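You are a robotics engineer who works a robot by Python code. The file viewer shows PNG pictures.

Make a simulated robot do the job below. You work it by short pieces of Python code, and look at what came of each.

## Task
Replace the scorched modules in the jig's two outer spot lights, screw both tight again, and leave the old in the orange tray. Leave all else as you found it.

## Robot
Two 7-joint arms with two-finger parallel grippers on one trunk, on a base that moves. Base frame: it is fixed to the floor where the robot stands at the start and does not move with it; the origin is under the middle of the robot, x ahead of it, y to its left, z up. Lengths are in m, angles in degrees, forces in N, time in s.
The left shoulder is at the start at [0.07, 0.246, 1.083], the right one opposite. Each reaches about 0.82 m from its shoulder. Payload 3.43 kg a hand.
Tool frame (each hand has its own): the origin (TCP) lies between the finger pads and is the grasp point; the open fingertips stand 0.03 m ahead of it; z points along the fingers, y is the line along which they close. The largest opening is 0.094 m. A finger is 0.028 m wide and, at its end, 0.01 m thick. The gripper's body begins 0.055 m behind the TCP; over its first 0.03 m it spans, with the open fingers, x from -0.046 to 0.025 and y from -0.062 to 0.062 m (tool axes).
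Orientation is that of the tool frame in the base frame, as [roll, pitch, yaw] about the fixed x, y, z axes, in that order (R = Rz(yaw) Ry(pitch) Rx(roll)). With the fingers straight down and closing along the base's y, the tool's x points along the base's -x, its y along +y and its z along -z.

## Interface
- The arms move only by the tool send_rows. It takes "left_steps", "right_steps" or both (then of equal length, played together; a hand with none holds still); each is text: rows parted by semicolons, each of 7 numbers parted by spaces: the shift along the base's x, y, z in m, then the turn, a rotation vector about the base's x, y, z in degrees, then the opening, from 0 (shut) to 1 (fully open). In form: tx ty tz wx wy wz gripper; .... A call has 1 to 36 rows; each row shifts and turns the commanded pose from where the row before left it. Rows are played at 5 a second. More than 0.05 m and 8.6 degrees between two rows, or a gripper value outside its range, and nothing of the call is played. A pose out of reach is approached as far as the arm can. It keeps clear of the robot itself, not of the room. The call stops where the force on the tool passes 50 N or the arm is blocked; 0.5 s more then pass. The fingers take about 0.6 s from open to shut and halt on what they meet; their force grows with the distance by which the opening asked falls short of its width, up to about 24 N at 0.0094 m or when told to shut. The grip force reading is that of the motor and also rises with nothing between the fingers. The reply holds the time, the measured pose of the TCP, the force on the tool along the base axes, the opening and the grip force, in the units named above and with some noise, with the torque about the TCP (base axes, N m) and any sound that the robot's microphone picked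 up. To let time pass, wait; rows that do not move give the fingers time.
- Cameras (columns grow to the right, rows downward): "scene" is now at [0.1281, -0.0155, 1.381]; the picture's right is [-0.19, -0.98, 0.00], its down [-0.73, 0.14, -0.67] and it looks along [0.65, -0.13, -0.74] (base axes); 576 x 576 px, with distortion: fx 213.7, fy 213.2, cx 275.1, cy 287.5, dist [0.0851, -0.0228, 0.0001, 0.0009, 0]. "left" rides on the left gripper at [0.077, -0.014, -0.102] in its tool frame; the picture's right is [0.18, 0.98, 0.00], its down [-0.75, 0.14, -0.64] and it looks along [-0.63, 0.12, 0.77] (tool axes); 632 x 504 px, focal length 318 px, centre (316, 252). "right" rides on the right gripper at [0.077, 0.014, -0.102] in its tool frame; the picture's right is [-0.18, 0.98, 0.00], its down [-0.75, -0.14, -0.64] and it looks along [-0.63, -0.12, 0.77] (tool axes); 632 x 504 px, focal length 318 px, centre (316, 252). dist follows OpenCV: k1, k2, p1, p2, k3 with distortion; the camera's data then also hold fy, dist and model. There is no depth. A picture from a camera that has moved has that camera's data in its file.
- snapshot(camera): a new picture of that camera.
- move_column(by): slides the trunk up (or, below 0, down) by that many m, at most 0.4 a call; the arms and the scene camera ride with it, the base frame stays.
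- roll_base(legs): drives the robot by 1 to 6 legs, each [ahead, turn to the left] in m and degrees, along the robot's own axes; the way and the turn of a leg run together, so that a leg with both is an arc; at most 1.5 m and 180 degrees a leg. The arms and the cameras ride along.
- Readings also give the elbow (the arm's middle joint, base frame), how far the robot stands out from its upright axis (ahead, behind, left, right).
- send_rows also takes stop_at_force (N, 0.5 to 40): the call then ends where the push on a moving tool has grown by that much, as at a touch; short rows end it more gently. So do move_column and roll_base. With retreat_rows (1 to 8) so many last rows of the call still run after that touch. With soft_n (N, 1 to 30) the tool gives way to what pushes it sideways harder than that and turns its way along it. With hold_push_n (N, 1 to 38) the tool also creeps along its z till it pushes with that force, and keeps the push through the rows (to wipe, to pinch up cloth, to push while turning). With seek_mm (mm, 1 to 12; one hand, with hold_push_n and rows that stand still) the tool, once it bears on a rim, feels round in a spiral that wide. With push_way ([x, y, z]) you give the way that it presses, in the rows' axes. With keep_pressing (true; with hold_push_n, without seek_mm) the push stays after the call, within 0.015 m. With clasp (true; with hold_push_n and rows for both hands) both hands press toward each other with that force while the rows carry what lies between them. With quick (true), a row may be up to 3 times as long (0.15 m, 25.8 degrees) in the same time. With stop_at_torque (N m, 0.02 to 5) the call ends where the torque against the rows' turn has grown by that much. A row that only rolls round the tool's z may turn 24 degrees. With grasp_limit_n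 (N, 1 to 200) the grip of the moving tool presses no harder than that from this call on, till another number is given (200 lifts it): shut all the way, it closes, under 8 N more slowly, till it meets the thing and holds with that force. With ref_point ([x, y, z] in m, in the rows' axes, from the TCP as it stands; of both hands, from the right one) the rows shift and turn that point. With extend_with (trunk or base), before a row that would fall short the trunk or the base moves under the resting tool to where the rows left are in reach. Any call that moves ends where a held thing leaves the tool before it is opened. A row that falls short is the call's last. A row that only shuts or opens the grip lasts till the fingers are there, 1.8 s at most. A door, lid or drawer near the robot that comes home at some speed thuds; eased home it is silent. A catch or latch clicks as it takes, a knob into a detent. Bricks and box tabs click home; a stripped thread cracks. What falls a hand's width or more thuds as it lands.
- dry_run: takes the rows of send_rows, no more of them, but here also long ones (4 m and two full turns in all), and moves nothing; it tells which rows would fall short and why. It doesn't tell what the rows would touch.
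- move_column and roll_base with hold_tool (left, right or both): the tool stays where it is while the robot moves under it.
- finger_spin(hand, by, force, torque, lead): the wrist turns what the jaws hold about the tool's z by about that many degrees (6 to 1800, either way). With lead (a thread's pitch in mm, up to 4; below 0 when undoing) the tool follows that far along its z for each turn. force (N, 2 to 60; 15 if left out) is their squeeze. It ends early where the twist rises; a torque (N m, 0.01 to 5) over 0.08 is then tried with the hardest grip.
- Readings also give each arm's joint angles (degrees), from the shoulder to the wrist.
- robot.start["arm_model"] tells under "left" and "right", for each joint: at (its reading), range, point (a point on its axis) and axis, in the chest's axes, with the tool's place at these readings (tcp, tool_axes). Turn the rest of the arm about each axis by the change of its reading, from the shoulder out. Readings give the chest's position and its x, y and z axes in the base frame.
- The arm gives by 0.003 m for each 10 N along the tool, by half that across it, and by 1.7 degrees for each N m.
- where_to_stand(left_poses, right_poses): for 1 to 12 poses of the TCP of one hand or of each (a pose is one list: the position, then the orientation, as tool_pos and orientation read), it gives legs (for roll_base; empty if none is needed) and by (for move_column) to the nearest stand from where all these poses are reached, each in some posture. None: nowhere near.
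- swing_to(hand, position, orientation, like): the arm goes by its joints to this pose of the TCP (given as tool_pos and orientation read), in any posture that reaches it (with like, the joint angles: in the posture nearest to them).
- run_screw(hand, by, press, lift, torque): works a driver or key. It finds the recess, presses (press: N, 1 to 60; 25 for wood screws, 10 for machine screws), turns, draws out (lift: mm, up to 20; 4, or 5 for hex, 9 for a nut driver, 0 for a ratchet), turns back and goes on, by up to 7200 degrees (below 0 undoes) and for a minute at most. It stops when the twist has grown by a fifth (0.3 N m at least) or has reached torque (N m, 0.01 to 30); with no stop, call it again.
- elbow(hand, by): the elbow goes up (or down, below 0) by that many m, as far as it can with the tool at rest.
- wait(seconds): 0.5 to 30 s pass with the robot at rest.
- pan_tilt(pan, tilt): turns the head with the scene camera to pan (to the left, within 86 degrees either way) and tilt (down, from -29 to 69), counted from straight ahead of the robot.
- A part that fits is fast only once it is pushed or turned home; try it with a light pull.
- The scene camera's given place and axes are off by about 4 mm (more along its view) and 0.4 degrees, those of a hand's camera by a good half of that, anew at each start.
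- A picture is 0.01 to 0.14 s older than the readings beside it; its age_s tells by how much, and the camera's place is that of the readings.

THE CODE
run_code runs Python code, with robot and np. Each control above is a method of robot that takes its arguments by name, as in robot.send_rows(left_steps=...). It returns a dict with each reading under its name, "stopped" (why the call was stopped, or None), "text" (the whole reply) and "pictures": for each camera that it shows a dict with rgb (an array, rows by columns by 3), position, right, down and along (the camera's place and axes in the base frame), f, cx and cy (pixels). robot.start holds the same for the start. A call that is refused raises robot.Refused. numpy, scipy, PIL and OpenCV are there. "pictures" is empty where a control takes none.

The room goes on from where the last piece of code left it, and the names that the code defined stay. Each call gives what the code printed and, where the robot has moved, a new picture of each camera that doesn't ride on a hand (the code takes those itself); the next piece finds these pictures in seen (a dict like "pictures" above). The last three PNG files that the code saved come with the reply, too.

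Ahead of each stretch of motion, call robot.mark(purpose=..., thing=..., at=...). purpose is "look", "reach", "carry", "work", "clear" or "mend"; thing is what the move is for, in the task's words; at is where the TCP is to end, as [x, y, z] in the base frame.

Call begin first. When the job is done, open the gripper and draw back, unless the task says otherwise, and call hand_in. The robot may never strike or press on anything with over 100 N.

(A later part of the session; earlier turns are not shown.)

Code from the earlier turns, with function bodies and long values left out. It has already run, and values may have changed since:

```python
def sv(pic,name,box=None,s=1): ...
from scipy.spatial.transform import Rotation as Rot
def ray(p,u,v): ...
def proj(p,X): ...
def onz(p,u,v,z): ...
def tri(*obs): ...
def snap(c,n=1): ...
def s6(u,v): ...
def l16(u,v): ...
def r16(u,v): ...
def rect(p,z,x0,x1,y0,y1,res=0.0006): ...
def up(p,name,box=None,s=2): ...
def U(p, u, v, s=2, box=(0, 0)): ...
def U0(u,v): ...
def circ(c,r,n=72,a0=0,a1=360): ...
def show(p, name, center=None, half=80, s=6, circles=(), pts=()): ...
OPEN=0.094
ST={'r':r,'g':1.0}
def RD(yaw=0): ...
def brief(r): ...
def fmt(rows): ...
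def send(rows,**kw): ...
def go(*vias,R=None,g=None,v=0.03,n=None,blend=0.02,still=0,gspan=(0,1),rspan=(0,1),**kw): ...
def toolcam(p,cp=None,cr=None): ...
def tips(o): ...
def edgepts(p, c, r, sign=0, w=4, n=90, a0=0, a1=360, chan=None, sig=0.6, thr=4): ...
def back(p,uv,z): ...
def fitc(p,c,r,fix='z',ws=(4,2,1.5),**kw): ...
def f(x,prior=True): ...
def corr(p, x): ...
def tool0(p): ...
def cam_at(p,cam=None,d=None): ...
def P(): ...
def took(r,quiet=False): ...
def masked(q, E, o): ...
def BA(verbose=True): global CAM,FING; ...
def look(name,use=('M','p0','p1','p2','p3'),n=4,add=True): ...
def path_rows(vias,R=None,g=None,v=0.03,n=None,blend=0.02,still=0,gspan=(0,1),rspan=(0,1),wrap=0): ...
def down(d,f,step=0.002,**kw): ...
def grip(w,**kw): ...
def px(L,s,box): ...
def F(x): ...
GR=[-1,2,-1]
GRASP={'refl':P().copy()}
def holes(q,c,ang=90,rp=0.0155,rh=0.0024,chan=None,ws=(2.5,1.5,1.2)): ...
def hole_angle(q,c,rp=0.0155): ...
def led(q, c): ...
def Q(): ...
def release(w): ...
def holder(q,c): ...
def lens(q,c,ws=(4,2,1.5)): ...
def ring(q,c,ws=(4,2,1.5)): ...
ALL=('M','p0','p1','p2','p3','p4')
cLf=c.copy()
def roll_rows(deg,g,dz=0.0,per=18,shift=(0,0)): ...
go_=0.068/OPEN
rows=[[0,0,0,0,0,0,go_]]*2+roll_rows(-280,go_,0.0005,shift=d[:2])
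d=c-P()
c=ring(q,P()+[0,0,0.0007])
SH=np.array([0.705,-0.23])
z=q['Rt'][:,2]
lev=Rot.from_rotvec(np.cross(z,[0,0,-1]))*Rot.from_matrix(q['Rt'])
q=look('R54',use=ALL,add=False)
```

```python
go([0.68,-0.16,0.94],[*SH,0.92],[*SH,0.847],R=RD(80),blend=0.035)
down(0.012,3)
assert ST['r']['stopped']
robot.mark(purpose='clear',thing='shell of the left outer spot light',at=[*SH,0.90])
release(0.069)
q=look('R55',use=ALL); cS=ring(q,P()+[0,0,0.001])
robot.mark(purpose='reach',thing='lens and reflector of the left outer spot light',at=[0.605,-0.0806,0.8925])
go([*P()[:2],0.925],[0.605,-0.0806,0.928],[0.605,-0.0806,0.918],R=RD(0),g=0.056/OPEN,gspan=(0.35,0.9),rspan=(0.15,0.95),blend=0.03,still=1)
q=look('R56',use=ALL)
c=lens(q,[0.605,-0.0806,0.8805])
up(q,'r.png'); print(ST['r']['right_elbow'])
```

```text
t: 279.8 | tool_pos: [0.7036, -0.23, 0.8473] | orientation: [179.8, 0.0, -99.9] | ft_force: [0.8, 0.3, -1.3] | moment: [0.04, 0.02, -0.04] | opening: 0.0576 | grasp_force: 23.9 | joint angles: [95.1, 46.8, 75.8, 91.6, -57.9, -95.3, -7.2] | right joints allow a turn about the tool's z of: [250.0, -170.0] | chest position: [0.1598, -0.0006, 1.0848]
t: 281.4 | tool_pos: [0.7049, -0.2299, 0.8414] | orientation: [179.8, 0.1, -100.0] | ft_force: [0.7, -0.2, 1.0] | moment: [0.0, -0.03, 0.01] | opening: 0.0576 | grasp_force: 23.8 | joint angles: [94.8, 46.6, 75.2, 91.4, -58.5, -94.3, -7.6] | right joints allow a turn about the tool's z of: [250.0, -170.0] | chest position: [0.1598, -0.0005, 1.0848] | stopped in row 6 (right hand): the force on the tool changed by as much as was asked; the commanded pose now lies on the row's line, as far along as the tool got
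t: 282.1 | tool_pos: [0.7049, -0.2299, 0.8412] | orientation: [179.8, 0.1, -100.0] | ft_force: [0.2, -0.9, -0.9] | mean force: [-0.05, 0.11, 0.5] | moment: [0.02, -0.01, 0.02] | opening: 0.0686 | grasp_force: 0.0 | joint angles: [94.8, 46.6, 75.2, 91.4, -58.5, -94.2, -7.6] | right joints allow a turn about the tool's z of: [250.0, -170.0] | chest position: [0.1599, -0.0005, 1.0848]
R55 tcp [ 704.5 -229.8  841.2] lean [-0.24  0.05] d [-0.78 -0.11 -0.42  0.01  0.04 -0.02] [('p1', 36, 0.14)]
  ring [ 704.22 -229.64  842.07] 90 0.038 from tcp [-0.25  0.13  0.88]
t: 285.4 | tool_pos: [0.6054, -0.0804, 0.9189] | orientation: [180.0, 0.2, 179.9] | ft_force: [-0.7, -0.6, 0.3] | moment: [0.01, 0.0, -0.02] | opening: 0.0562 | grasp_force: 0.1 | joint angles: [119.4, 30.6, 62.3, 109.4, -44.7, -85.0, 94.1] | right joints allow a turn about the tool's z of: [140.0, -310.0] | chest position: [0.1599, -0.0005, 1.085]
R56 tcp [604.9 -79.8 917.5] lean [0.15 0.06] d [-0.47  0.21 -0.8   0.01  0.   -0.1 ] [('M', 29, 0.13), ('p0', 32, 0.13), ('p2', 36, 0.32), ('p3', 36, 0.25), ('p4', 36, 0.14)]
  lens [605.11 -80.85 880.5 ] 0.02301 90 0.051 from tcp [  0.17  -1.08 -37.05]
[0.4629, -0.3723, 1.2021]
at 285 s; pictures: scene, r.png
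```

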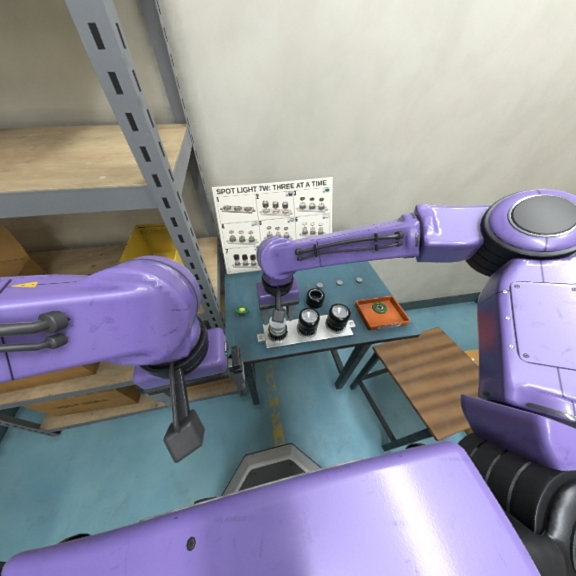

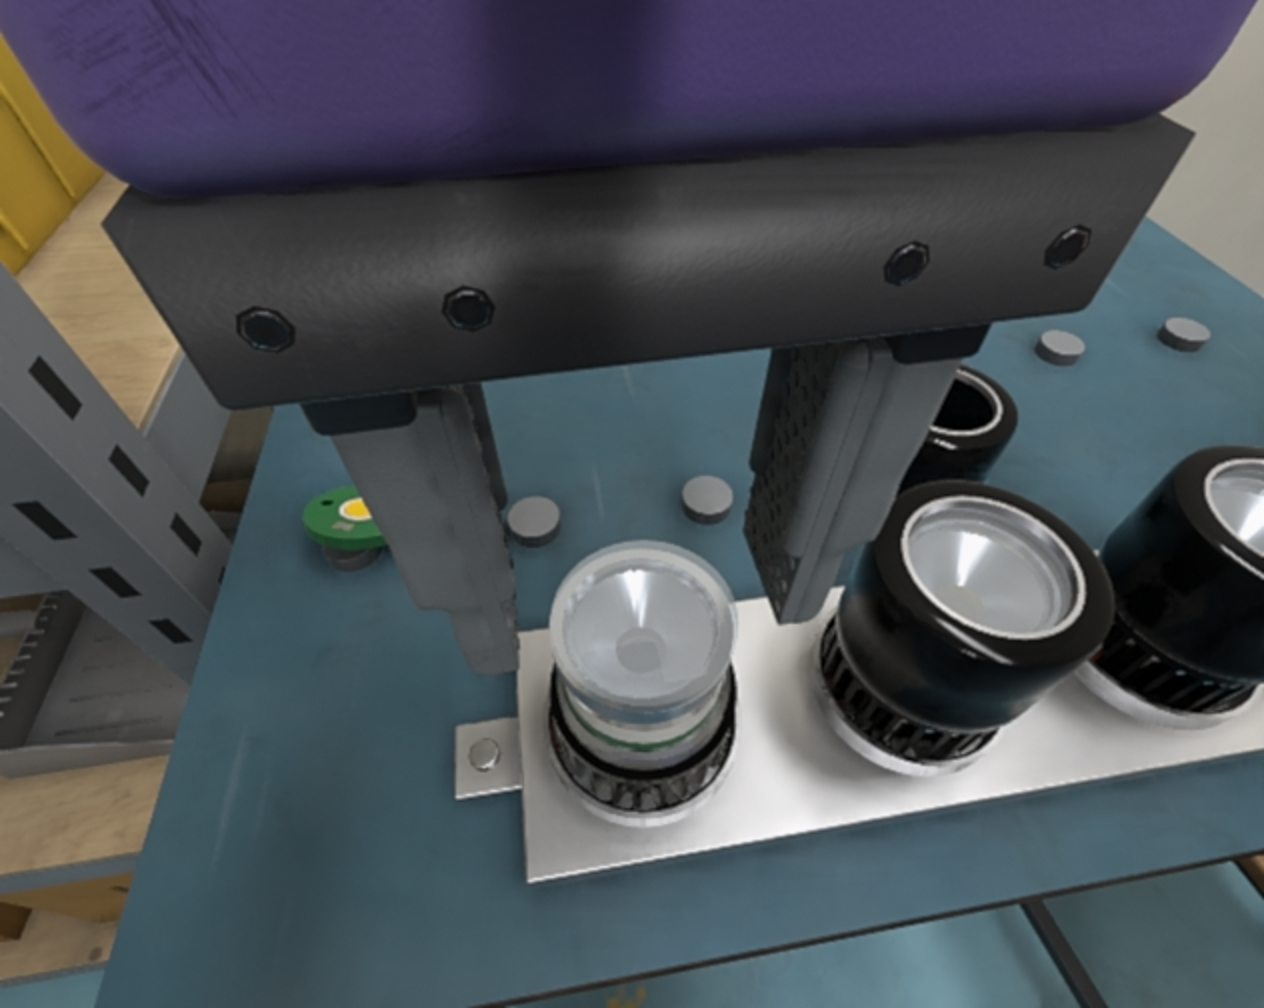

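```python
RF=np.array([0.765,-0.168]); HO=np.array([0.742,-0.09]); POSTS=('p0','p1','p2','p3','p4')
go([c[0],c[1],0.8925],R=RD(0),v=0.011)
q=look('R57',use=ALL); c=lens(q,c); d=c-P()
assert abs(d[0])<0.0015 and abs(d[1])<0.0015 and abs(d[2]+0.012)<0.0015
send([[d[0]*0.6,d[1]*0.8,0,0,0,0,ST['g']],[0,0,0,0,0,0,0]],grasp_limit_n=7)
assert 0.044<ST['r']['right_opening']<0.047
q=look('R58',use=ALL); c=lens(q,c); GRASP['reflL']=P().copy(); dzL=c[2]-P()[2]
robot.mark(purpose='carry',thing='lens and reflector of the left outer spot light',at=[*RF,0.838])
send([[0,0,0,0,0,0,0]]+path_rows([P()+[0,0,0.036]],v=0.01),grasp_limit_n=12)
q=look('R59',use=ALL); c=lens(q,P()+[0,0,dzL])
print(show(q,'a.png',c-[0,0,0.022],100,6,[(c,0.0232),(c-[0,0,.004],0.0232),(c-[0,0,.0113],0.0232)]))
```

```text
t: 286.3 | tool_pos: [0.6041, -0.081, 0.8934] | orientation: [180.0, 0.1, 180.0] | ft_force: [-0.5, 0.3, 0.7] | moment: [-0.01, 0.01, -0.02] | opening: 0.0562 | grasp_force: 0.1 | joint angles: [116.2, 30.6, 61.8, 109.6, -48.8, -83.0, 94.3] | right joints allow a turn about the tool's z of: [140.0, -310.0] | chest position: [0.1599, -0.0004, 1.0847]
R57 tcp [605.2 -81.  892.8] lean [0.1  0.06] d [ 0.32 -0.15 -0.49  0.02 -0.01 -0.11] [('M', 28, 0.11), ('p0', 28, 0.2), ('p4', 36, 0.13)]
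  lens [605.07 -80.87 880.5 ] 0.02297 90 0.052 from tcp [ -0.12   0.12 -12.3 ]
t: 287.8 | tool_pos: [0.6044, -0.0815, 0.8938] | orientation: [179.9, 0.1, -179.6] | ft_force: [0.1, 0.2, 0.1] | moment: [0.0, 0.02, -0.02] | opening: 0.0455 | grasp_force: 7.5 | joint angles: [116.2, 30.7, 61.8, 109.6, -48.7, -83.0, 93.7] | right joints allow a turn about the tool's z of: [140.0, -310.0] | chest position: [0.1599, -0.0005, 1.0847]
R58 tcp [605.5 -81.2 893.4] lean [0.04 0.08] d [ 0.67 -0.11 -1.   -0.   -0.02 -0.15] [('M', 36, 0.11), ('p0', 17, 0.18), ('p4', 22, 0.15)]
  lens [605.73 -81.27 880.5 ] 0.02335 88 0.051 from tcp [  0.25  -0.03 -12.86]
t: 289.5 | tool_pos: [0.6043, -0.0817, 0.9279] | orientation: [179.9, 0.1, -179.6] | ft_force: [0.0, 0.4, 0.1] | moment: [-0.01, 0.01, -0.01] | opening: 0.0454 | grasp_force: 12.0 | joint angles: [120.1, 31.2, 63.5, 109.3, -43.0, -87.1, 93.9] | right joints allow a turn about the tool's z of: [140.0, -310.0] | chest position: [0.1599, -0.0004, 1.0844]
R59 tcp [604.9 -81.1 928.5] lean [0.17 0.07] d [ 0.28  0.42  0.2   0.01 -0.16 -0.11] [('M', 36, 0.13), ('p2', 36, 0.22), ('p3', 36, 0.3)]
  lens [605.21 -81.13 915.64] 0.02335 83 0.055 from tcp [  0.3   -0.02 -12.86]
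(219, 205)
at 289 s; pictures: scene, a.png
```

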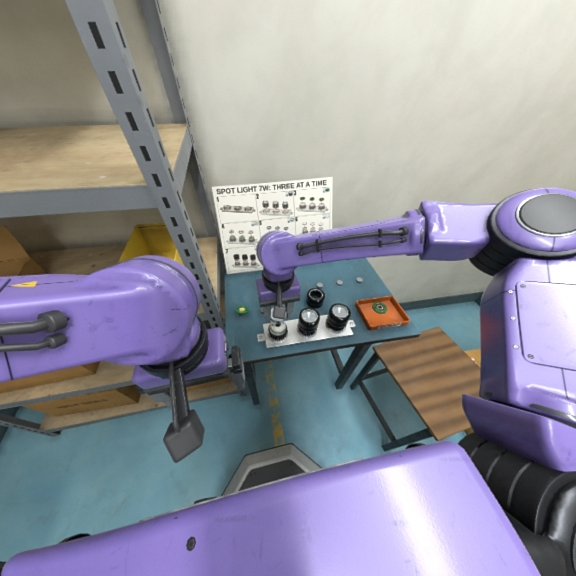

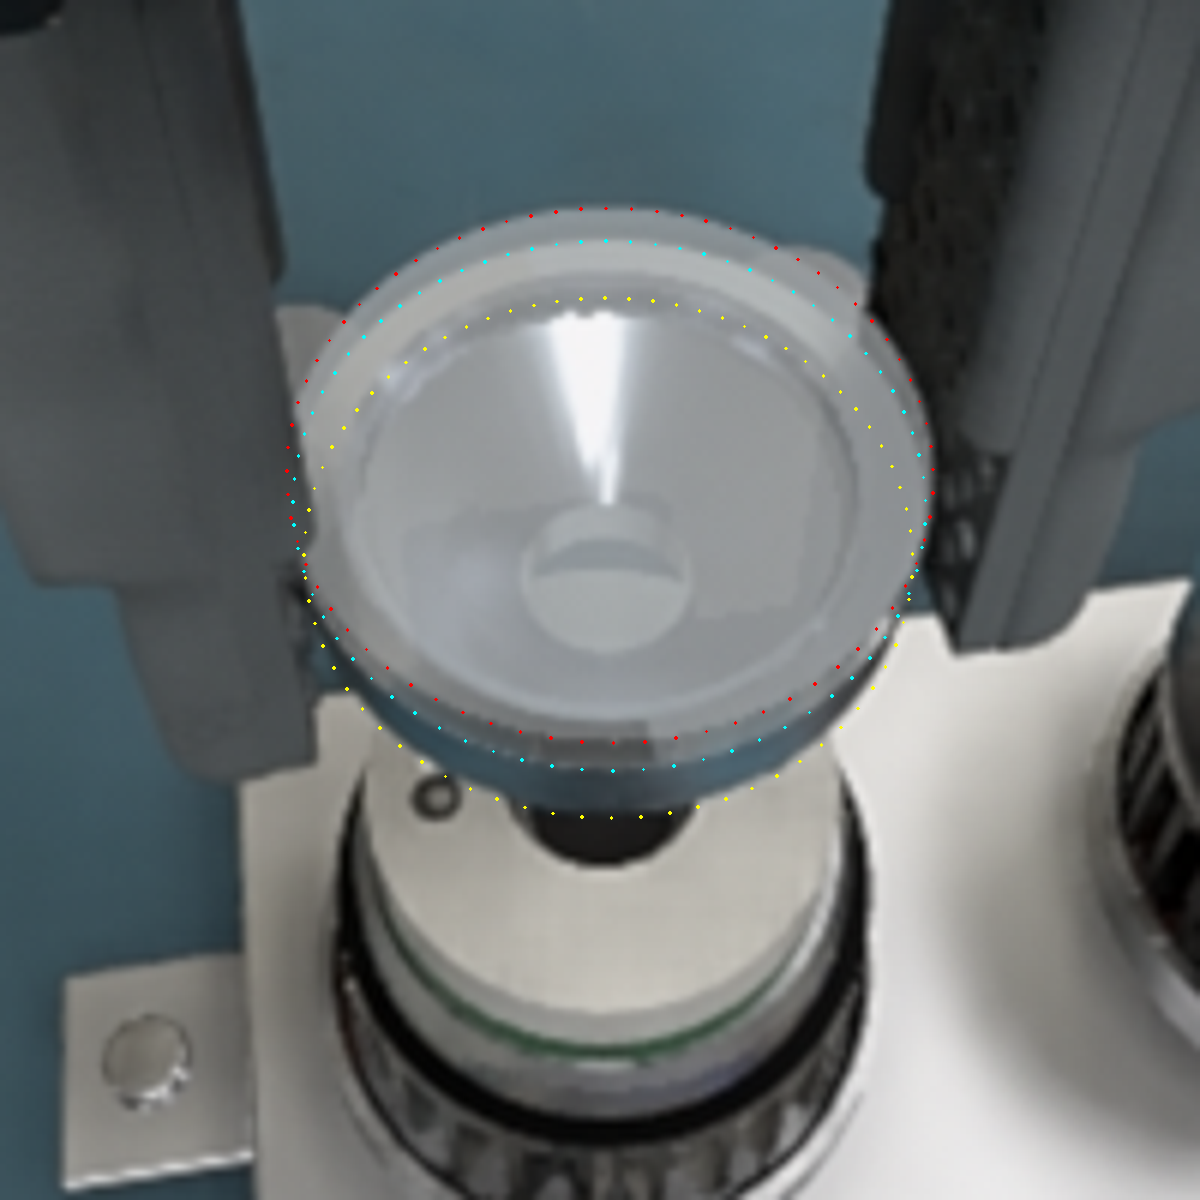

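```python
go([0.69,-0.115,0.928],[*RF,0.895],[*RF,0.843],R=RD(0),blend=0.04)
down(0.012,2,step=0.0015)
assert ST['r']['stopped']
robot.mark(purpose='clear',thing='lens and reflector of the left outer spot light',at=[*RF,0.88])
release(0.054)
q=look('R60',use=POSTS); cRF=lens(q,P()+[0,0,-0.012]); up(q,'r.png')
assert np.linalg.norm((cRF-P())[:2])<0.0015
robot.mark(purpose='reach',thing='holder of the left outer spot light',at=[0.605,-0.0808,0.8833])
go([*P()[:2],0.885],[0.68,-0.085,0.918],[0.605,-0.0808,0.918],[0.605,-0.0808,0.903],R=RD(0),blend=0.025,still=1)
q=look('R61',use=ALL)
cH,rr,n,e=fitc(q,[0.605,-0.0808,0.8638],0.022,fix='r',sign=-1,chan=[1,0,0],ws=(3,2,1.5)); print('holder',cH,rr,n,e)
hm,ha=holder(q,cH)
up(q,'a.png')
```

```text
t: 292.1 | tool_pos: [0.7657, -0.1687, 0.8434] | orientation: [179.8, 0.0, -180.0] | ft_force: [-0.7, -0.1, 0.1] | moment: [-0.02, -0.01, 0.0] | opening: 0.0454 | grasp_force: 11.0 | joint angles: [100.4, 26.4, 63.7, 70.4, -47.8, -87.0, 64.8] | right joints allow a turn about the tool's z of: [160.0, -250.0] | chest position: [0.16, -0.0006, 1.0853]
t: 293.9 | tool_pos: [0.7652, -0.1678, 0.8374] | orientation: [179.8, 0.0, -180.0] | ft_force: [0.1, -0.1, 0.7] | moment: [0.0, -0.02, -0.01] | opening: 0.0454 | grasp_force: 11.3 | joint angles: [100.0, 26.1, 63.3, 70.1, -48.1, -86.2, 64.3] | right joints allow a turn about the tool's z of: [160.0, -250.0] | chest position: [0.1598, -0.0005, 1.0852] | stopped in row 6 (right hand): the force on the tool changed by as much as was asked; the commanded pose now lies on the row's line, as far along as the tool got
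t: 294.4 | tool_pos: [0.7645, -0.1685, 0.8365] | orientation: [179.9, 0.0, -180.0] | ft_force: [0.0, 0.0, -0.5] | mean force: [0.46, -0.19, 0.12] | moment: [-0.01, 0.0, 0.01] | opening: 0.0535 | grasp_force: 0.1 | joint angles: [100.1, 26.4, 63.2, 70.6, -48.2, -86.1, 64.4] | right joints allow a turn about the tool's z of: [160.0, -250.0] | chest position: [0.1598, -0.0005, 1.0852]
R60 tcp [ 764.8 -168.8  836.6] lean [-0.1   0.19] d [-0.45 -0.09 -0.7   0.07  0.02 -0.13] [('p1', 36, 0.14), ('p4', 21, 0.18)]
  lens [ 765.58 -167.69  824.63] 0.02314 90 0.05 from tcp [  0.82   1.11 -12.  ]
t: 297.1 | tool_pos: [0.6057, -0.0811, 0.9042] | orientation: [179.9, 0.0, 179.9] | ft_force: [-0.2, 0.1, -1.4] | moment: [-0.06, -0.02, -0.02] | opening: 0.0535 | grasp_force: 0.1 | joint angles: [117.5, 30.5, 62.0, 109.4, -46.8, -83.9, 94.1] | right joints allow a turn about the tool's z of: [140.0, -310.0] | chest position: [0.1596, -0.0005, 1.0871]
R61 tcp [605.3 -80.4 903.7] lean [-0.07  0.03] d [-0.42  0.31 -0.51 -0.09  0.03 -0.13] [('M', 30, 0.11), ('p0', 26, 0.18), ('p3', 16, 0.22), ('p4', 34, 0.16)]
holder [ 0.60473 -0.08069  0.86369] 0.022 77 0.052
  bore [604.77 -80.64 863.69] 0.00914 90 0.049 from tcp [ -0.54  -0.2  -39.98]
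  hole [ 0.60499 -0.06524  0.86369] 0.00234 40 0.035
  hole [ 0.60437 -0.09609  0.86369] 0.00232 40 0.048
  mid [604.68 -80.67 863.69] span 30.86 angle 88.85
at 297 s; pictures: scene, r.png, a.png
```

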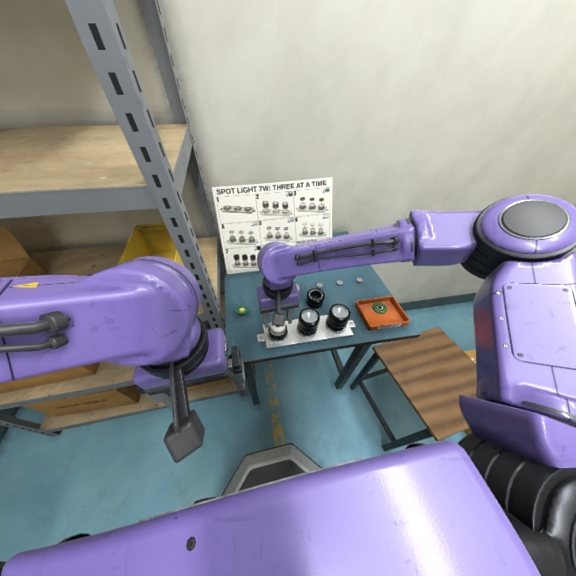

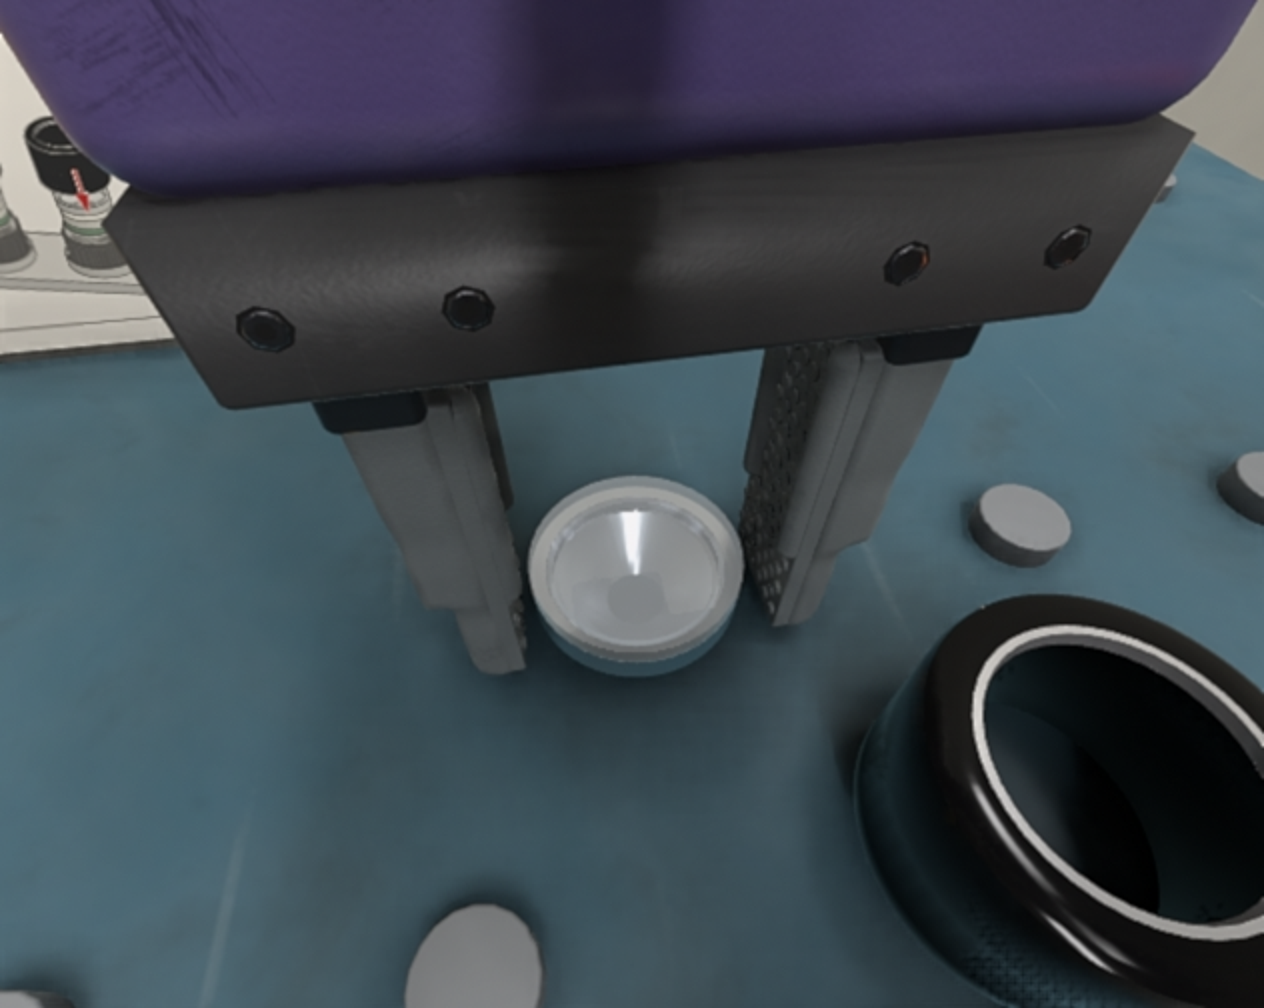

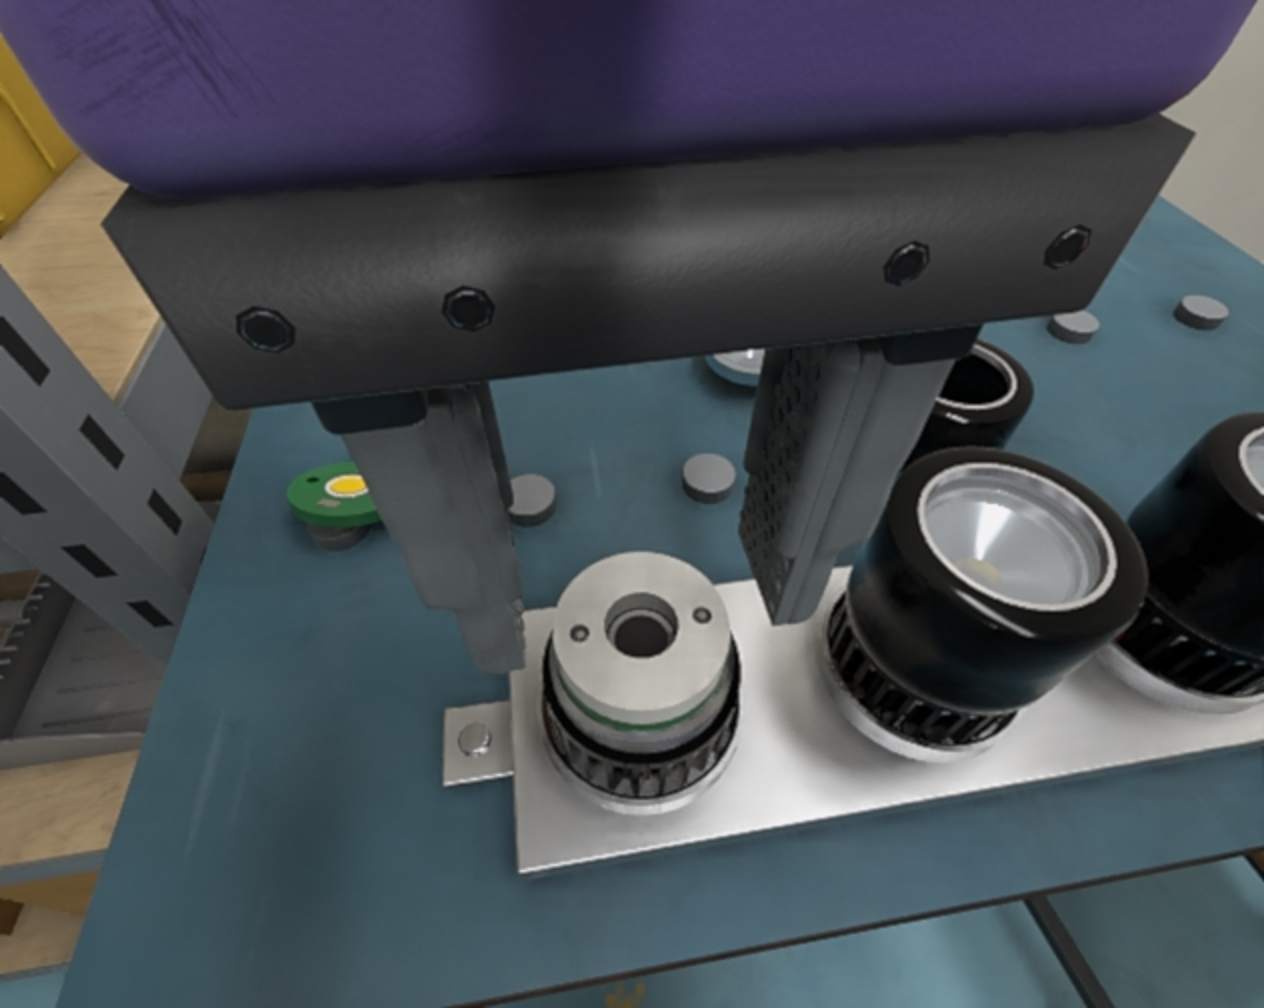

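```python
AX=hm[:2].copy()
go([*AX,0.8831],R=RD(0),v=0.01)
q=look('R62',use=ALL)
c,rr,n,e=fitc(q,cH,0.022,fix='r',sign=-1,chan=[1,0,0],ws=(2,1.5)); d=c-P(); print(c,n,e,d*1000)
assert abs(d[0])<0.0015 and abs(d[1])<0.0015 and abs(d[2]+0.0196)<0.0012
send([[d[0]*0.6,d[1]*0.8,max(0,(d[2]+0.0194)),0,0,0,ST['g']],[0,0,0,0,0,0,0]],grasp_limit_n=7)
assert 0.041<ST['r']['right_opening']<0.045
robot.mark(purpose='carry',thing='holder of the left outer spot light',at=[*HO,0.83])
send([[0,0,0,0,0,0,0]]+path_rows([P()+[0,0,0.03]],v=0.007),grasp_limit_n=12)
q=look('R63',use=ALL)
hm,ha=holder(q,P()+[0,0,-0.0194])
print(show(q,'a.png',[*AX,0.875],90,6))
```

```text
t: 298.0 | tool_pos: [0.6041, -0.081, 0.8842] | orientation: [180.0, -0.2, -179.4] | ft_force: [0.1, -0.2, 0.9] | moment: [0.0, -0.01, 0.01] | opening: 0.0535 | grasp_force: 0.0 | joint angles: [115.6, 29.9, 60.7, 109.3, -49.7, -81.4, 93.1] | right joints allow a turn about the tool's z of: [140.0, -310.0] | chest position: [0.1594, -0.0005, 1.0871]
R62 tcp [605.1 -80.2 883.6] lean [-0.2   0.06] d [-0.27  0.08 -0.17  0.   -0.01 -0.14] [('M', 31, 0.14), ('p0', 27, 0.33), ('p4', 30, 0.18)]
[ 0.60479 -0.08065  0.86344] 77 0.044 [ -0.31414473  -0.41281439 -20.12814857]
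t: 299.1 | tool_pos: [0.6052, -0.0821, 0.8838] | orientation: [180.0, -0.2, -179.4] | ft_force: [-0.3, -1.1, -0.5] | moment: [0.0, 0.0, -0.03] | opening: 0.0433 | grasp_force: 4.6 | joint angles: [115.7, 30.0, 60.6, 109.3, -49.7, -81.3, 93.0] | right joints allow a turn about the tool's z of: [140.0, -310.0] | chest position: [0.1593, -0.0005, 1.0871]
t: 300.9 | tool_pos: [0.6053, -0.0831, 0.9119] | orientation: [180.0, -0.2, -179.4] | ft_force: [0.6, 0.1, 0.0] | moment: [0.03, -0.03, -0.02] | opening: 0.0427 | grasp_force: 10.5 | joint angles: [118.6, 30.7, 62.2, 109.4, -45.3, -84.7, 93.3] | right joints allow a turn about the tool's z of: [140.0, -310.0] | chest position: [0.1593, -0.0005, 1.0871]
R63 tcp [605.  -80.9 912.3] lean [-0.17  0.08] d [-0.97  1.24 -0.01  0.03 -0.05 -0.14] [('M', 36, 0.11), ('p2', 34, 0.33), ('p3', 36, 0.3), ('p4', 20, 0.22)]
  bore [604.47 -80.78 892.91] 0.00921 90 0.045 from tcp [ -0.5    0.17 -19.4 ]
  hole [ 0.60478 -0.06535  0.89291] 0.00239 40 0.041
  hole [ 0.60413 -0.09624  0.89291] 0.0024 40 0.003
  mid [604.45 -80.8  892.91] span 30.9 angle 88.79
(229, 218)
at 301 s; pictures: scene, a.png
```

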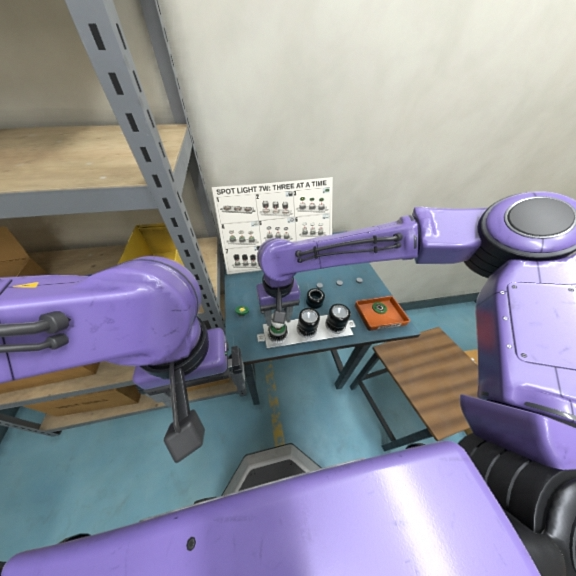

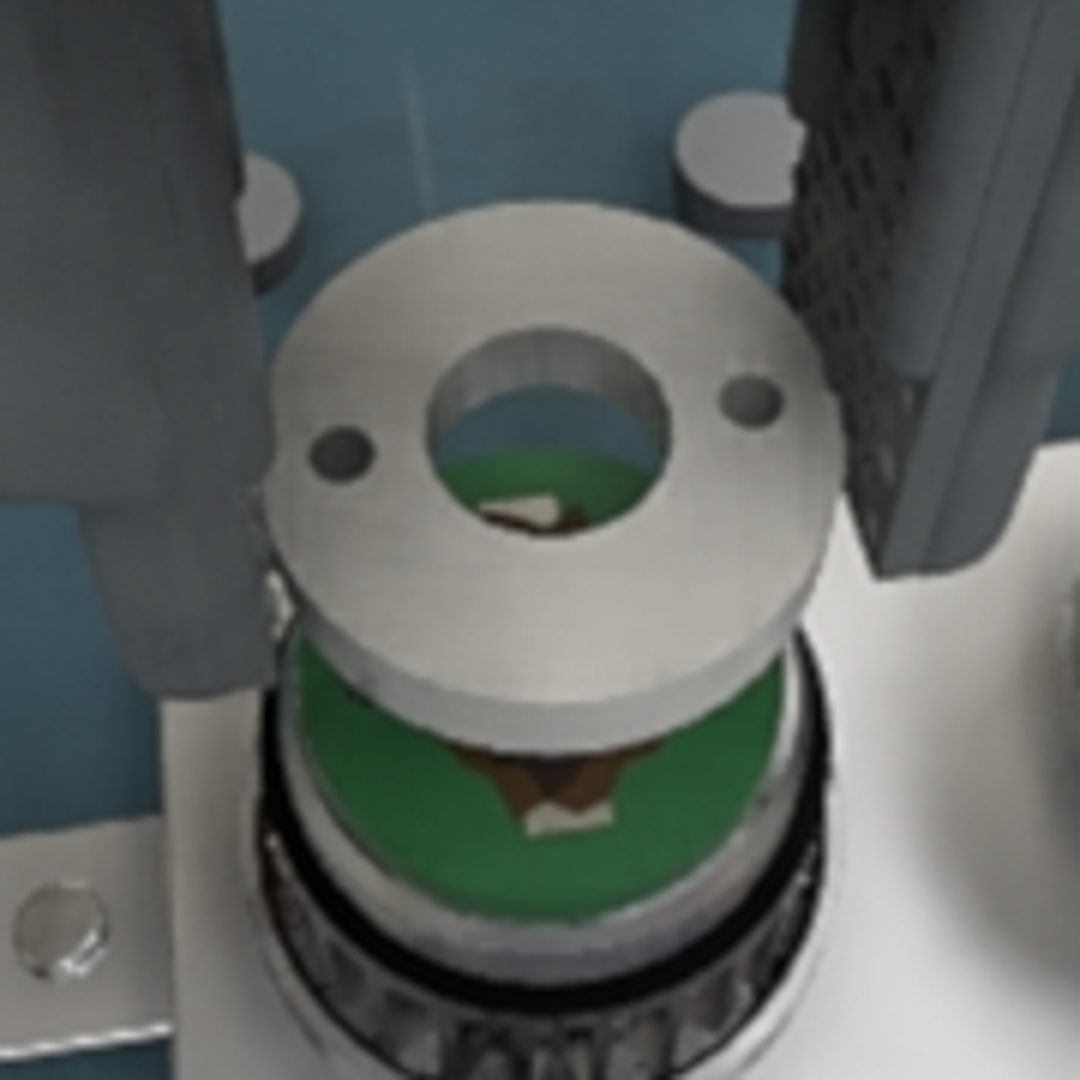

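```python
HO=np.array([0.742,-0.087])
go([0.67,-0.083,0.913],[*HO,0.88],[*HO,0.835],R=RD(0),blend=0.03)
down(0.010,2,step=0.0015)
assert ST['r']['stopped']
robot.mark(purpose='clear',thing='holder of the left outer spot light',at=[*HO,0.88])
release(0.053)
q=look('R64',use=POSTS); cHO,aHO=holder(q,P()+[-0.0005,0,-0.0195]); up(q,'r.png')
robot.mark(purpose='reach',thing='scorched module of the left outer spot light',at=[*AX,0.878])
go([*P()[:2],0.88],[0.665,AX[1],0.912],[*AX,0.912],[*AX,0.898],R=RD(0),blend=0.025,still=1)
q=look('R65',use=ALL)
cM,rr,n,e=fitc(q,[*AX,0.8553],0.022,fix='r',sign=-1,chan=GR,ws=(3,2,1.5)); print('old module',cM,n,e); c=led(q,cM)
print(show(q,'a.png',[*AX,0.853],65,9))
```

```text
t: 302.9 | tool_pos: [0.7432, -0.0876, 0.8358] | orientation: [-180.0, 0.1, 180.0] | ft_force: [-0.1, 0.1, 0.4] | moment: [0.04, 0.02, -0.02] | opening: 0.0427 | grasp_force: 10.4 | joint angles: [101.0, 17.6, 62.2, 71.9, -47.4, -83.9, 72.8] | right joints allow a turn about the tool's z of: [140.0, -260.0] | chest position: [0.1594, -0.0004, 1.0875]
t: 304.6 | tool_pos: [0.7412, -0.0874, 0.8308] | orientation: [-180.0, 0.0, 180.0] | ft_force: [-0.2, -0.5, 0.5] | moment: [0.04, 0.0, -0.03] | opening: 0.0427 | grasp_force: 10.4 | joint angles: [100.7, 17.5, 61.9, 72.0, -47.8, -83.2, 72.7] | right joints allow a turn about the tool's z of: [140.0, -260.0] | chest position: [0.1592, -0.0004, 1.0874] | stopped in row 6 (right hand): the force on the tool changed by as much as was asked; the commanded pose now lies on the row's line, as far along as the tool got
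t: 305.1 | tool_pos: [0.7416, -0.0872, 0.8309] | orientation: [-180.0, 0.0, 180.0] | ft_force: [0.4, 0.3, -0.2] | mean force: [-0.05, -0.32, 0.13] | moment: [-0.02, 0.02, 0.0] | opening: 0.0528 | grasp_force: 0.0 | joint angles: [100.6, 17.3, 61.9, 71.8, -47.7, -83.2, 72.7] | right joints allow a turn about the tool's z of: [140.0, -260.0] | chest position: [0.1593, -0.0004, 1.0875]
R64 tcp [742.1 -86.8 829.1] lean [ 0.09 -0.07] d [-0.16 -0.65 -1.92 -0.05 -0.09 -0.15] [('p0', 36, 0.23), ('p1', 20, 0.18), ('p4', 36, 0.24)]
  bore [741.82 -87.86 809.63] 0.00921 90 0.043 from tcp [ -0.32  -1.01 -19.5 ]
  hole [ 0.74225 -0.07239  0.80963] 0.0024 40 0.007
  hole [ 0.74133 -0.10333  0.80963] 0.0024 40 0.049
  mid [741.79 -87.86 809.63] span 30.95 angle 88.3
t: 307.4 | tool_pos: [0.6044, -0.0807, 0.9005] | orientation: [-180.0, 0.1, 180.0] | ft_force: [-0.4, 0.2, 0.6] | moment: [-0.01, 0.01, 0.01] | opening: 0.0528 | grasp_force: 0.1 | joint angles: [118.5, 29.7, 60.4, 109.5, -46.9, -82.1, 93.3] | right joints allow a turn about the tool's z of: [140.0, -310.0] | chest position: [0.1595, -0.0004, 1.0866]
R65 tcp [604.9 -79.8 899.4] lean [ 0.06 -0.01] d [ 0.32  0.34 -0.68 -0.    0.   -0.08] [('M', 31, 0.13), ('p0', 25, 0.13), ('p4', 31, 0.15)]
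old module [ 0.6047  -0.08079  0.85489] 83 0.097
  led [604.46 -80.74 855.89] 0.00869 90 0.045 from tcp [ -0.42  -0.96 -43.54]
(256, 252)
at 307 s; pictures: scene, r.png, a.png
```

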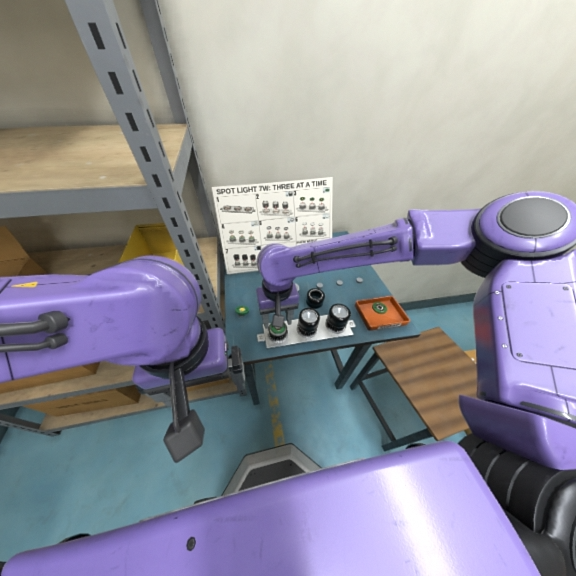

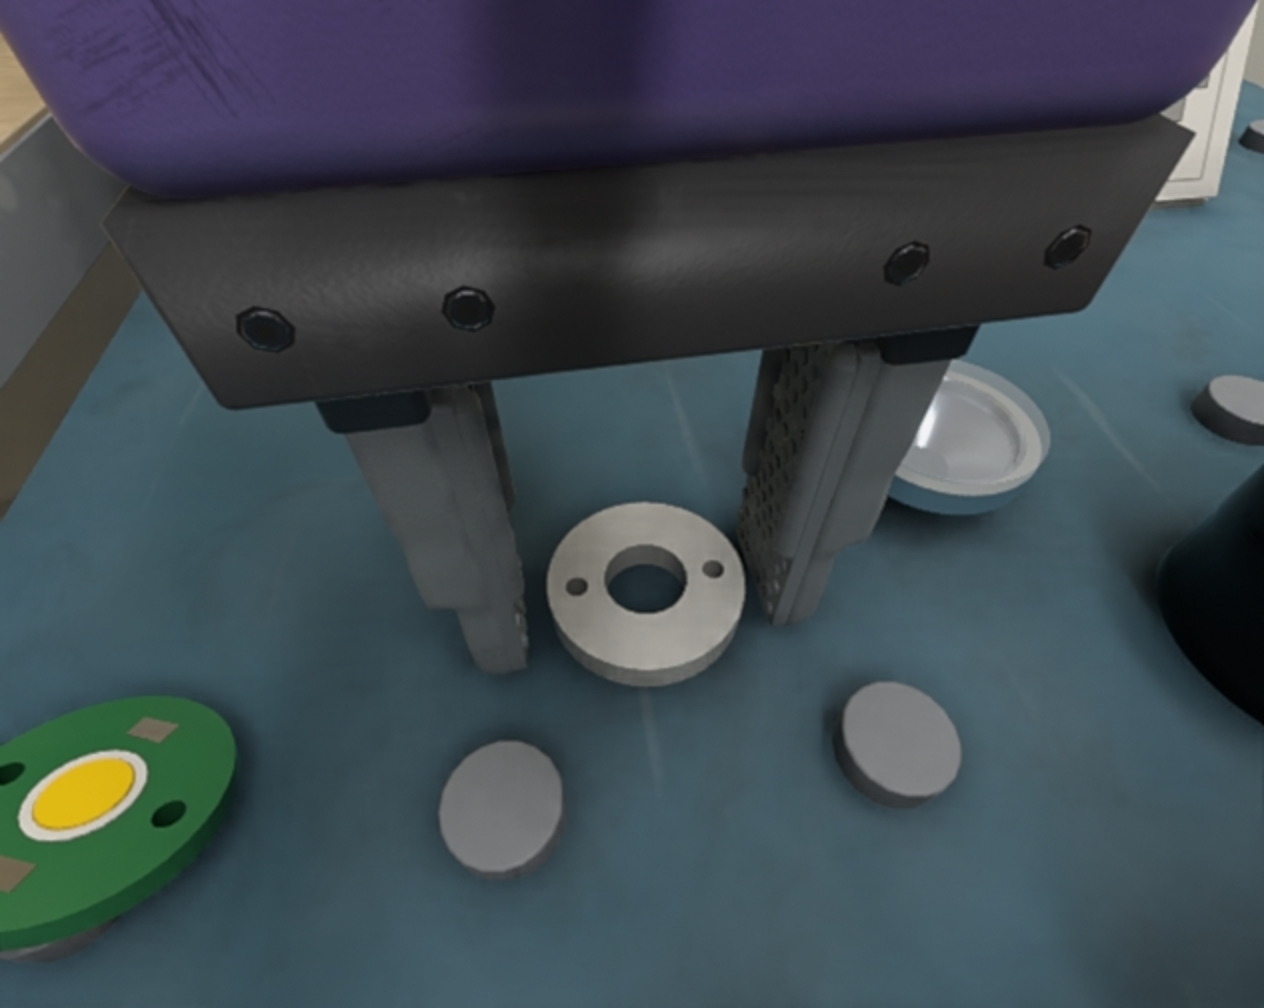

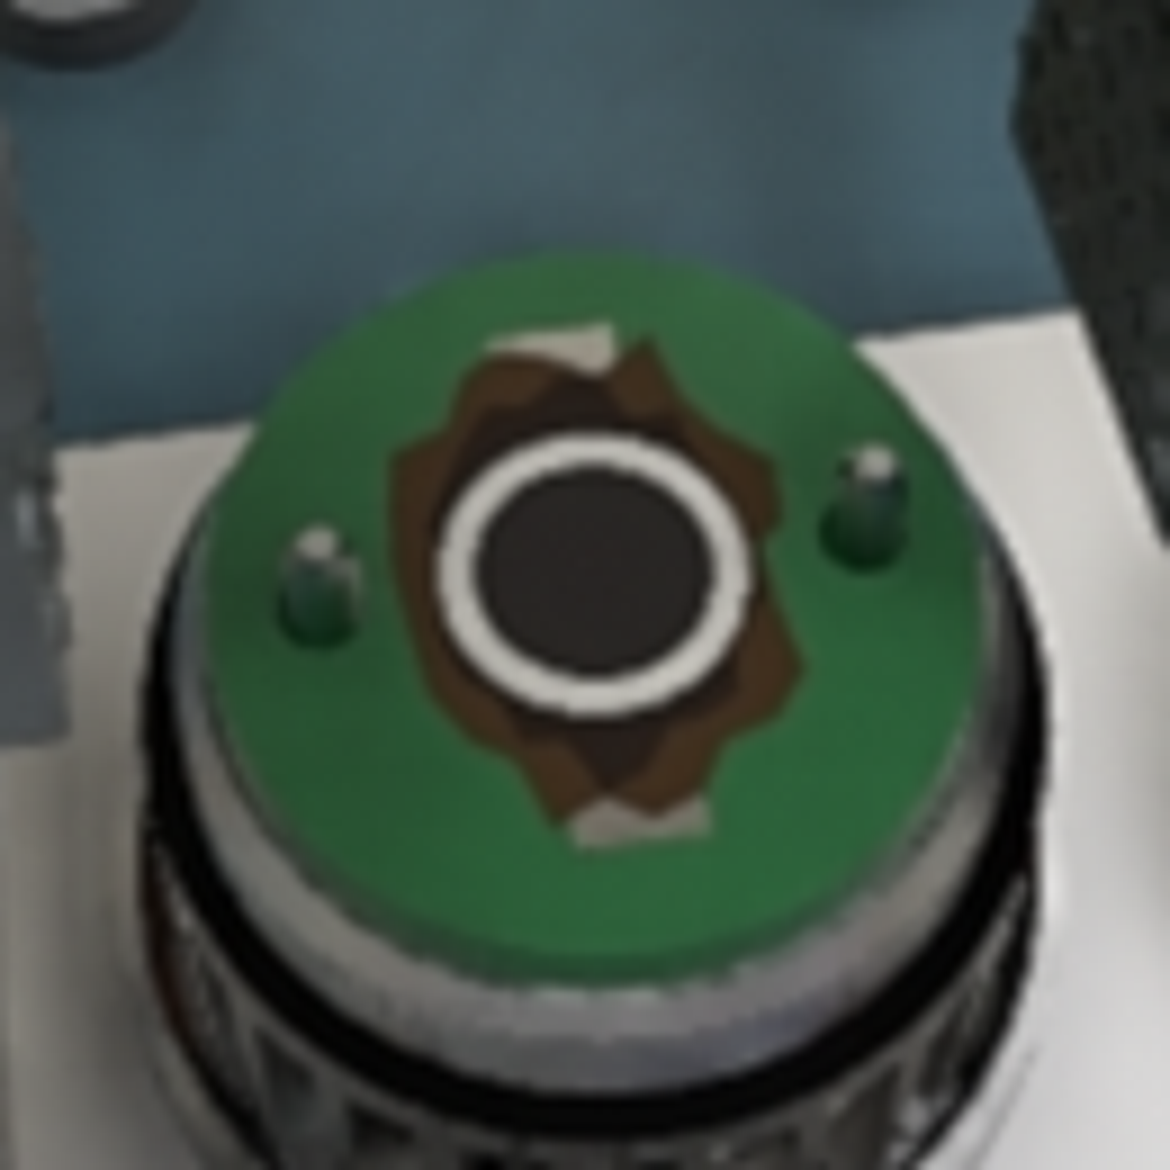

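```python
go([0.6046,-0.0808,0.8774],R=RD(0),v=0.01)
q=look('R66',use=ALL)
c,rr,n,e=fitc(q,cM,0.022,fix='r',sign=-1,chan=GR,ws=(3,2,1.5)); print((c-P())*1000)
c=led(q,[cM[0],cM[1],0.8552]); d=c-P()
assert abs(d[0])<0.0015 and abs(d[1])<0.0015 and abs(d[2]+0.0225)<0.0015
send([[d[0]*0.6,d[1]*0.8,(d[2]+0.0225)*0.8,0,0,0,ST['g']],[0,0,0,0,0,0,0]],grasp_limit_n=7)
q=look('R67',use=ALL); GRASP['moduleL']=P().copy(); c=led(q,c); dzM=c[2]-P()[2]
assert 0.041<ST['r']['right_opening']<0.045
T2=[0.5935,-0.404]
robot.mark(purpose='carry',thing='scorched module to the orange tray',at=[*T2,0.834])
send([[0,0,0,0,0,0,0]]+path_rows([P()+[0,0,0.04]],v=0.008),grasp_limit_n=11)
q=look('R68',use=ALL); c=led(q,P()+[0,0,dzM])
print(show(q,'a.png',[*AX,0.875],90,6))
```

```text
t: 308.5 | tool_pos: [0.6046, -0.0815, 0.8777] | orientation: [-180.0, 0.0, 180.0] | ft_force: [0.7, -0.3, 0.2] | moment: [-0.03, 0.01, 0.0] | opening: 0.0528 | grasp_force: 0.1 | joint angles: [116.6, 29.1, 58.8, 109.5, -50.1, -79.2, 92.8] | right joints allow a turn about the tool's z of: [140.0, -310.0] | chest position: [0.1594, -0.0005, 1.0866]
R66 tcp [605.  -81.3 877.2] lean [ 0.   -0.05] d [ 0.2   0.11 -0.33 -0.06 -0.03 -0.05] [('M', 30, 0.15), ('p0', 24, 0.28), ('p4', 36, 0.13)]
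[ -0.22944705   0.54873638 -22.45922825]
  led [604.22 -80.6  856.2 ] 0.00864 90 0.042 from tcp [ -0.78   0.7  -21.04]
t: 309.5 | tool_pos: [0.6043, -0.0812, 0.8785] | orientation: [-180.0, 0.0, 180.0] | ft_force: [-0.3, -0.3, -0.5] | moment: [0.0, 0.03, 0.02] | opening: 0.0431 | grasp_force: 5.5 | joint angles: [116.8, 29.2, 58.8, 109.7, -50.0, -79.1, 92.9] | right joints allow a turn about the tool's z of: [140.0, -310.0] | chest position: [0.1593, -0.0005, 1.0866]
R67 tcp [604.1 -80.9 878.3] lean [-0.01 -0.02] d [-0.71  0.07 -0.58  0.01 -0.03 -0.13] [('M', 36, 0.12), ('p4', 22, 0.15)]
  led [604.48 -80.7  856.2 ] 0.00865 90 0.002 from tcp [  0.37   0.22 -22.12]
t: 311.5 | tool_pos: [0.6026, -0.0821, 0.9186] | orientation: [-180.0, 0.0, 180.0] | ft_force: [-0.1, -0.2, 0.2] | moment: [0.0, 0.03, -0.03] | opening: 0.0431 | grasp_force: 11.8 | joint angles: [120.8, 30.1, 60.7, 109.7, -44.0, -83.6, 93.0] | right joints allow a turn about the tool's z of: [140.0, -310.0] | chest position: [0.1585, 0.0001, 1.0864]
R68 tcp [603.8 -80.8 918.3] lean [0.01 0.01] d [ 0.72  0.67 -0.89 -0.02 -0.04 -0.13] [('M', 36, 0.15), ('p2', 36, 0.29), ('p3', 36, 0.32), ('p4', 23, 0.14)]
  led [604.15 -80.59 896.15] 0.00864 90 0.042 from tcp [  0.38   0.25 -22.12]
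(228, 222)
at 311 s; pictures: scene, a.png
```

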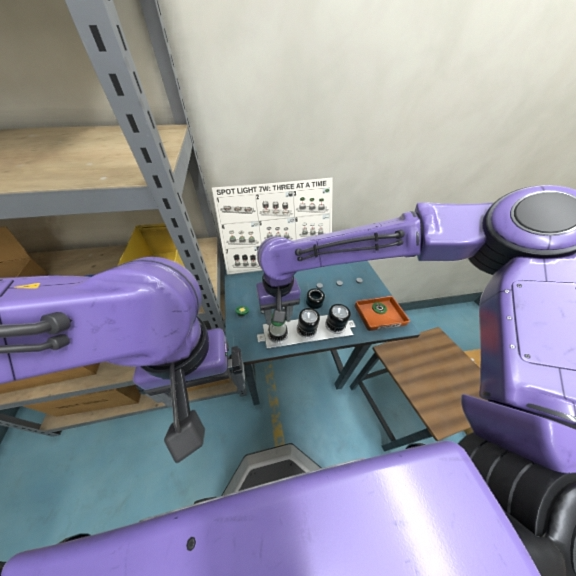

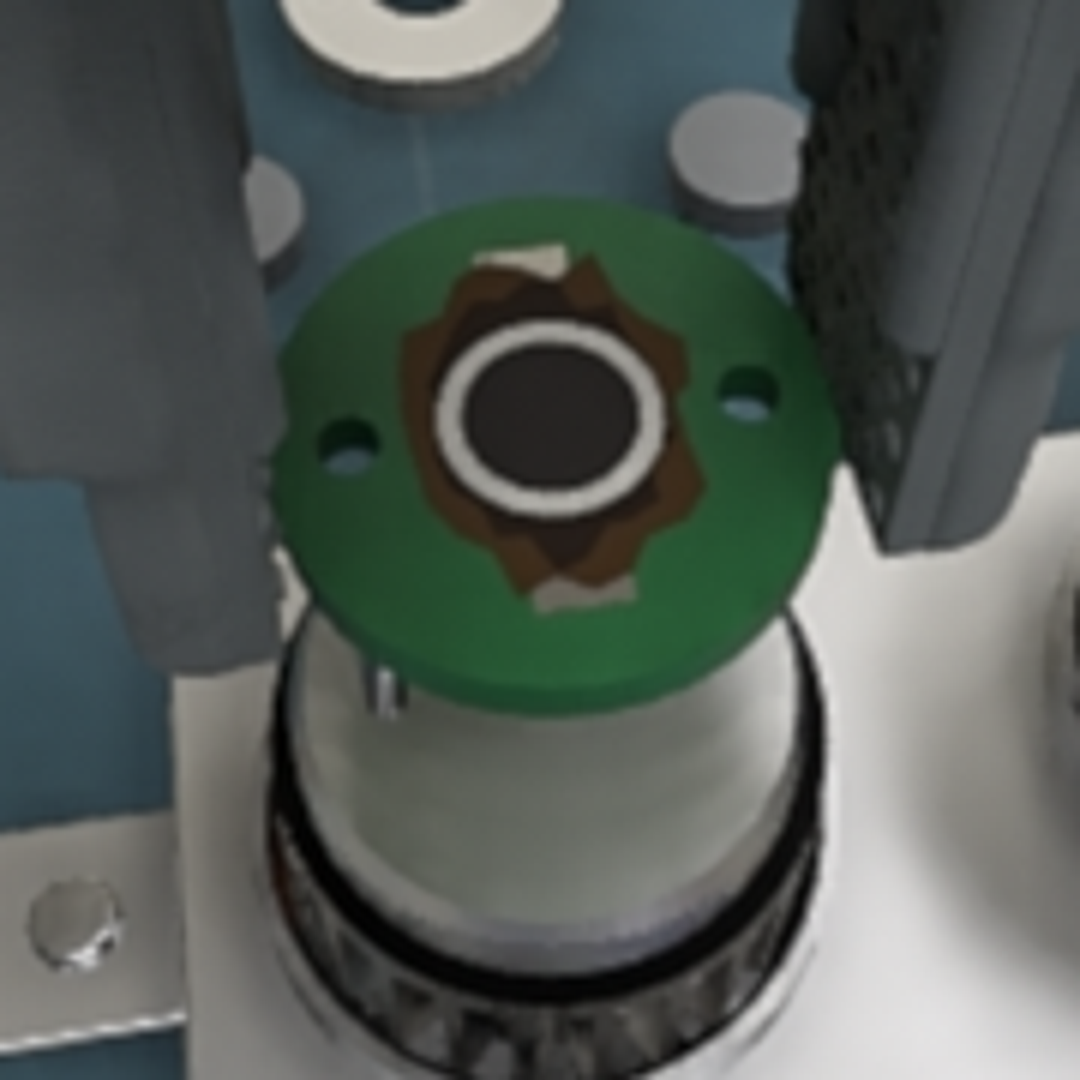

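```python
go([0.603,-0.11,0.935],[0.597,-0.33,0.935],[*T2,0.905],[*T2,0.846],R=RD(-1),blend=0.03,v=0.035)
q=look('R69',use=POSTS)
up(q,'r.png')
c1=led(q,[0.635,-0.426,0.8115]); c=led(q,P()+[0,0,dzM]); print(np.linalg.norm((c-c1)[:2]))
```

```text
t: 314.9 | tool_pos: [0.594, -0.404, 0.845] | orientation: [-179.9, -0.2, 179.1] | ft_force: [-0.4, -0.6, -0.8] | moment: [0.0, -0.02, 0.0] | opening: 0.0431 | grasp_force: 12.0 | joint angles: [124.8, 82.2, 44.6, 111.6, -61.8, -93.7, 56.6] | right joints allow a turn about the tool's z of: [110.0, -230.0] | chest position: [0.1587, -0.0, 1.0863]
R69 tcp [ 594.2 -404.4  845.7] lean [-0.16 -0.12] d [0. 0. 0. 0. 0. 0.] []
  led [ 635.28 -424.57  812.5 ] 0.00869 90 0.004 from tcp [ 41.11 -20.22 -33.24]
  led [ 594.53 -404.15  823.61] 0.00863 90 0.038 from tcp [  0.36   0.2  -22.13]
0.04558002742430061
at 315 s; pictures: scene, r.png
```

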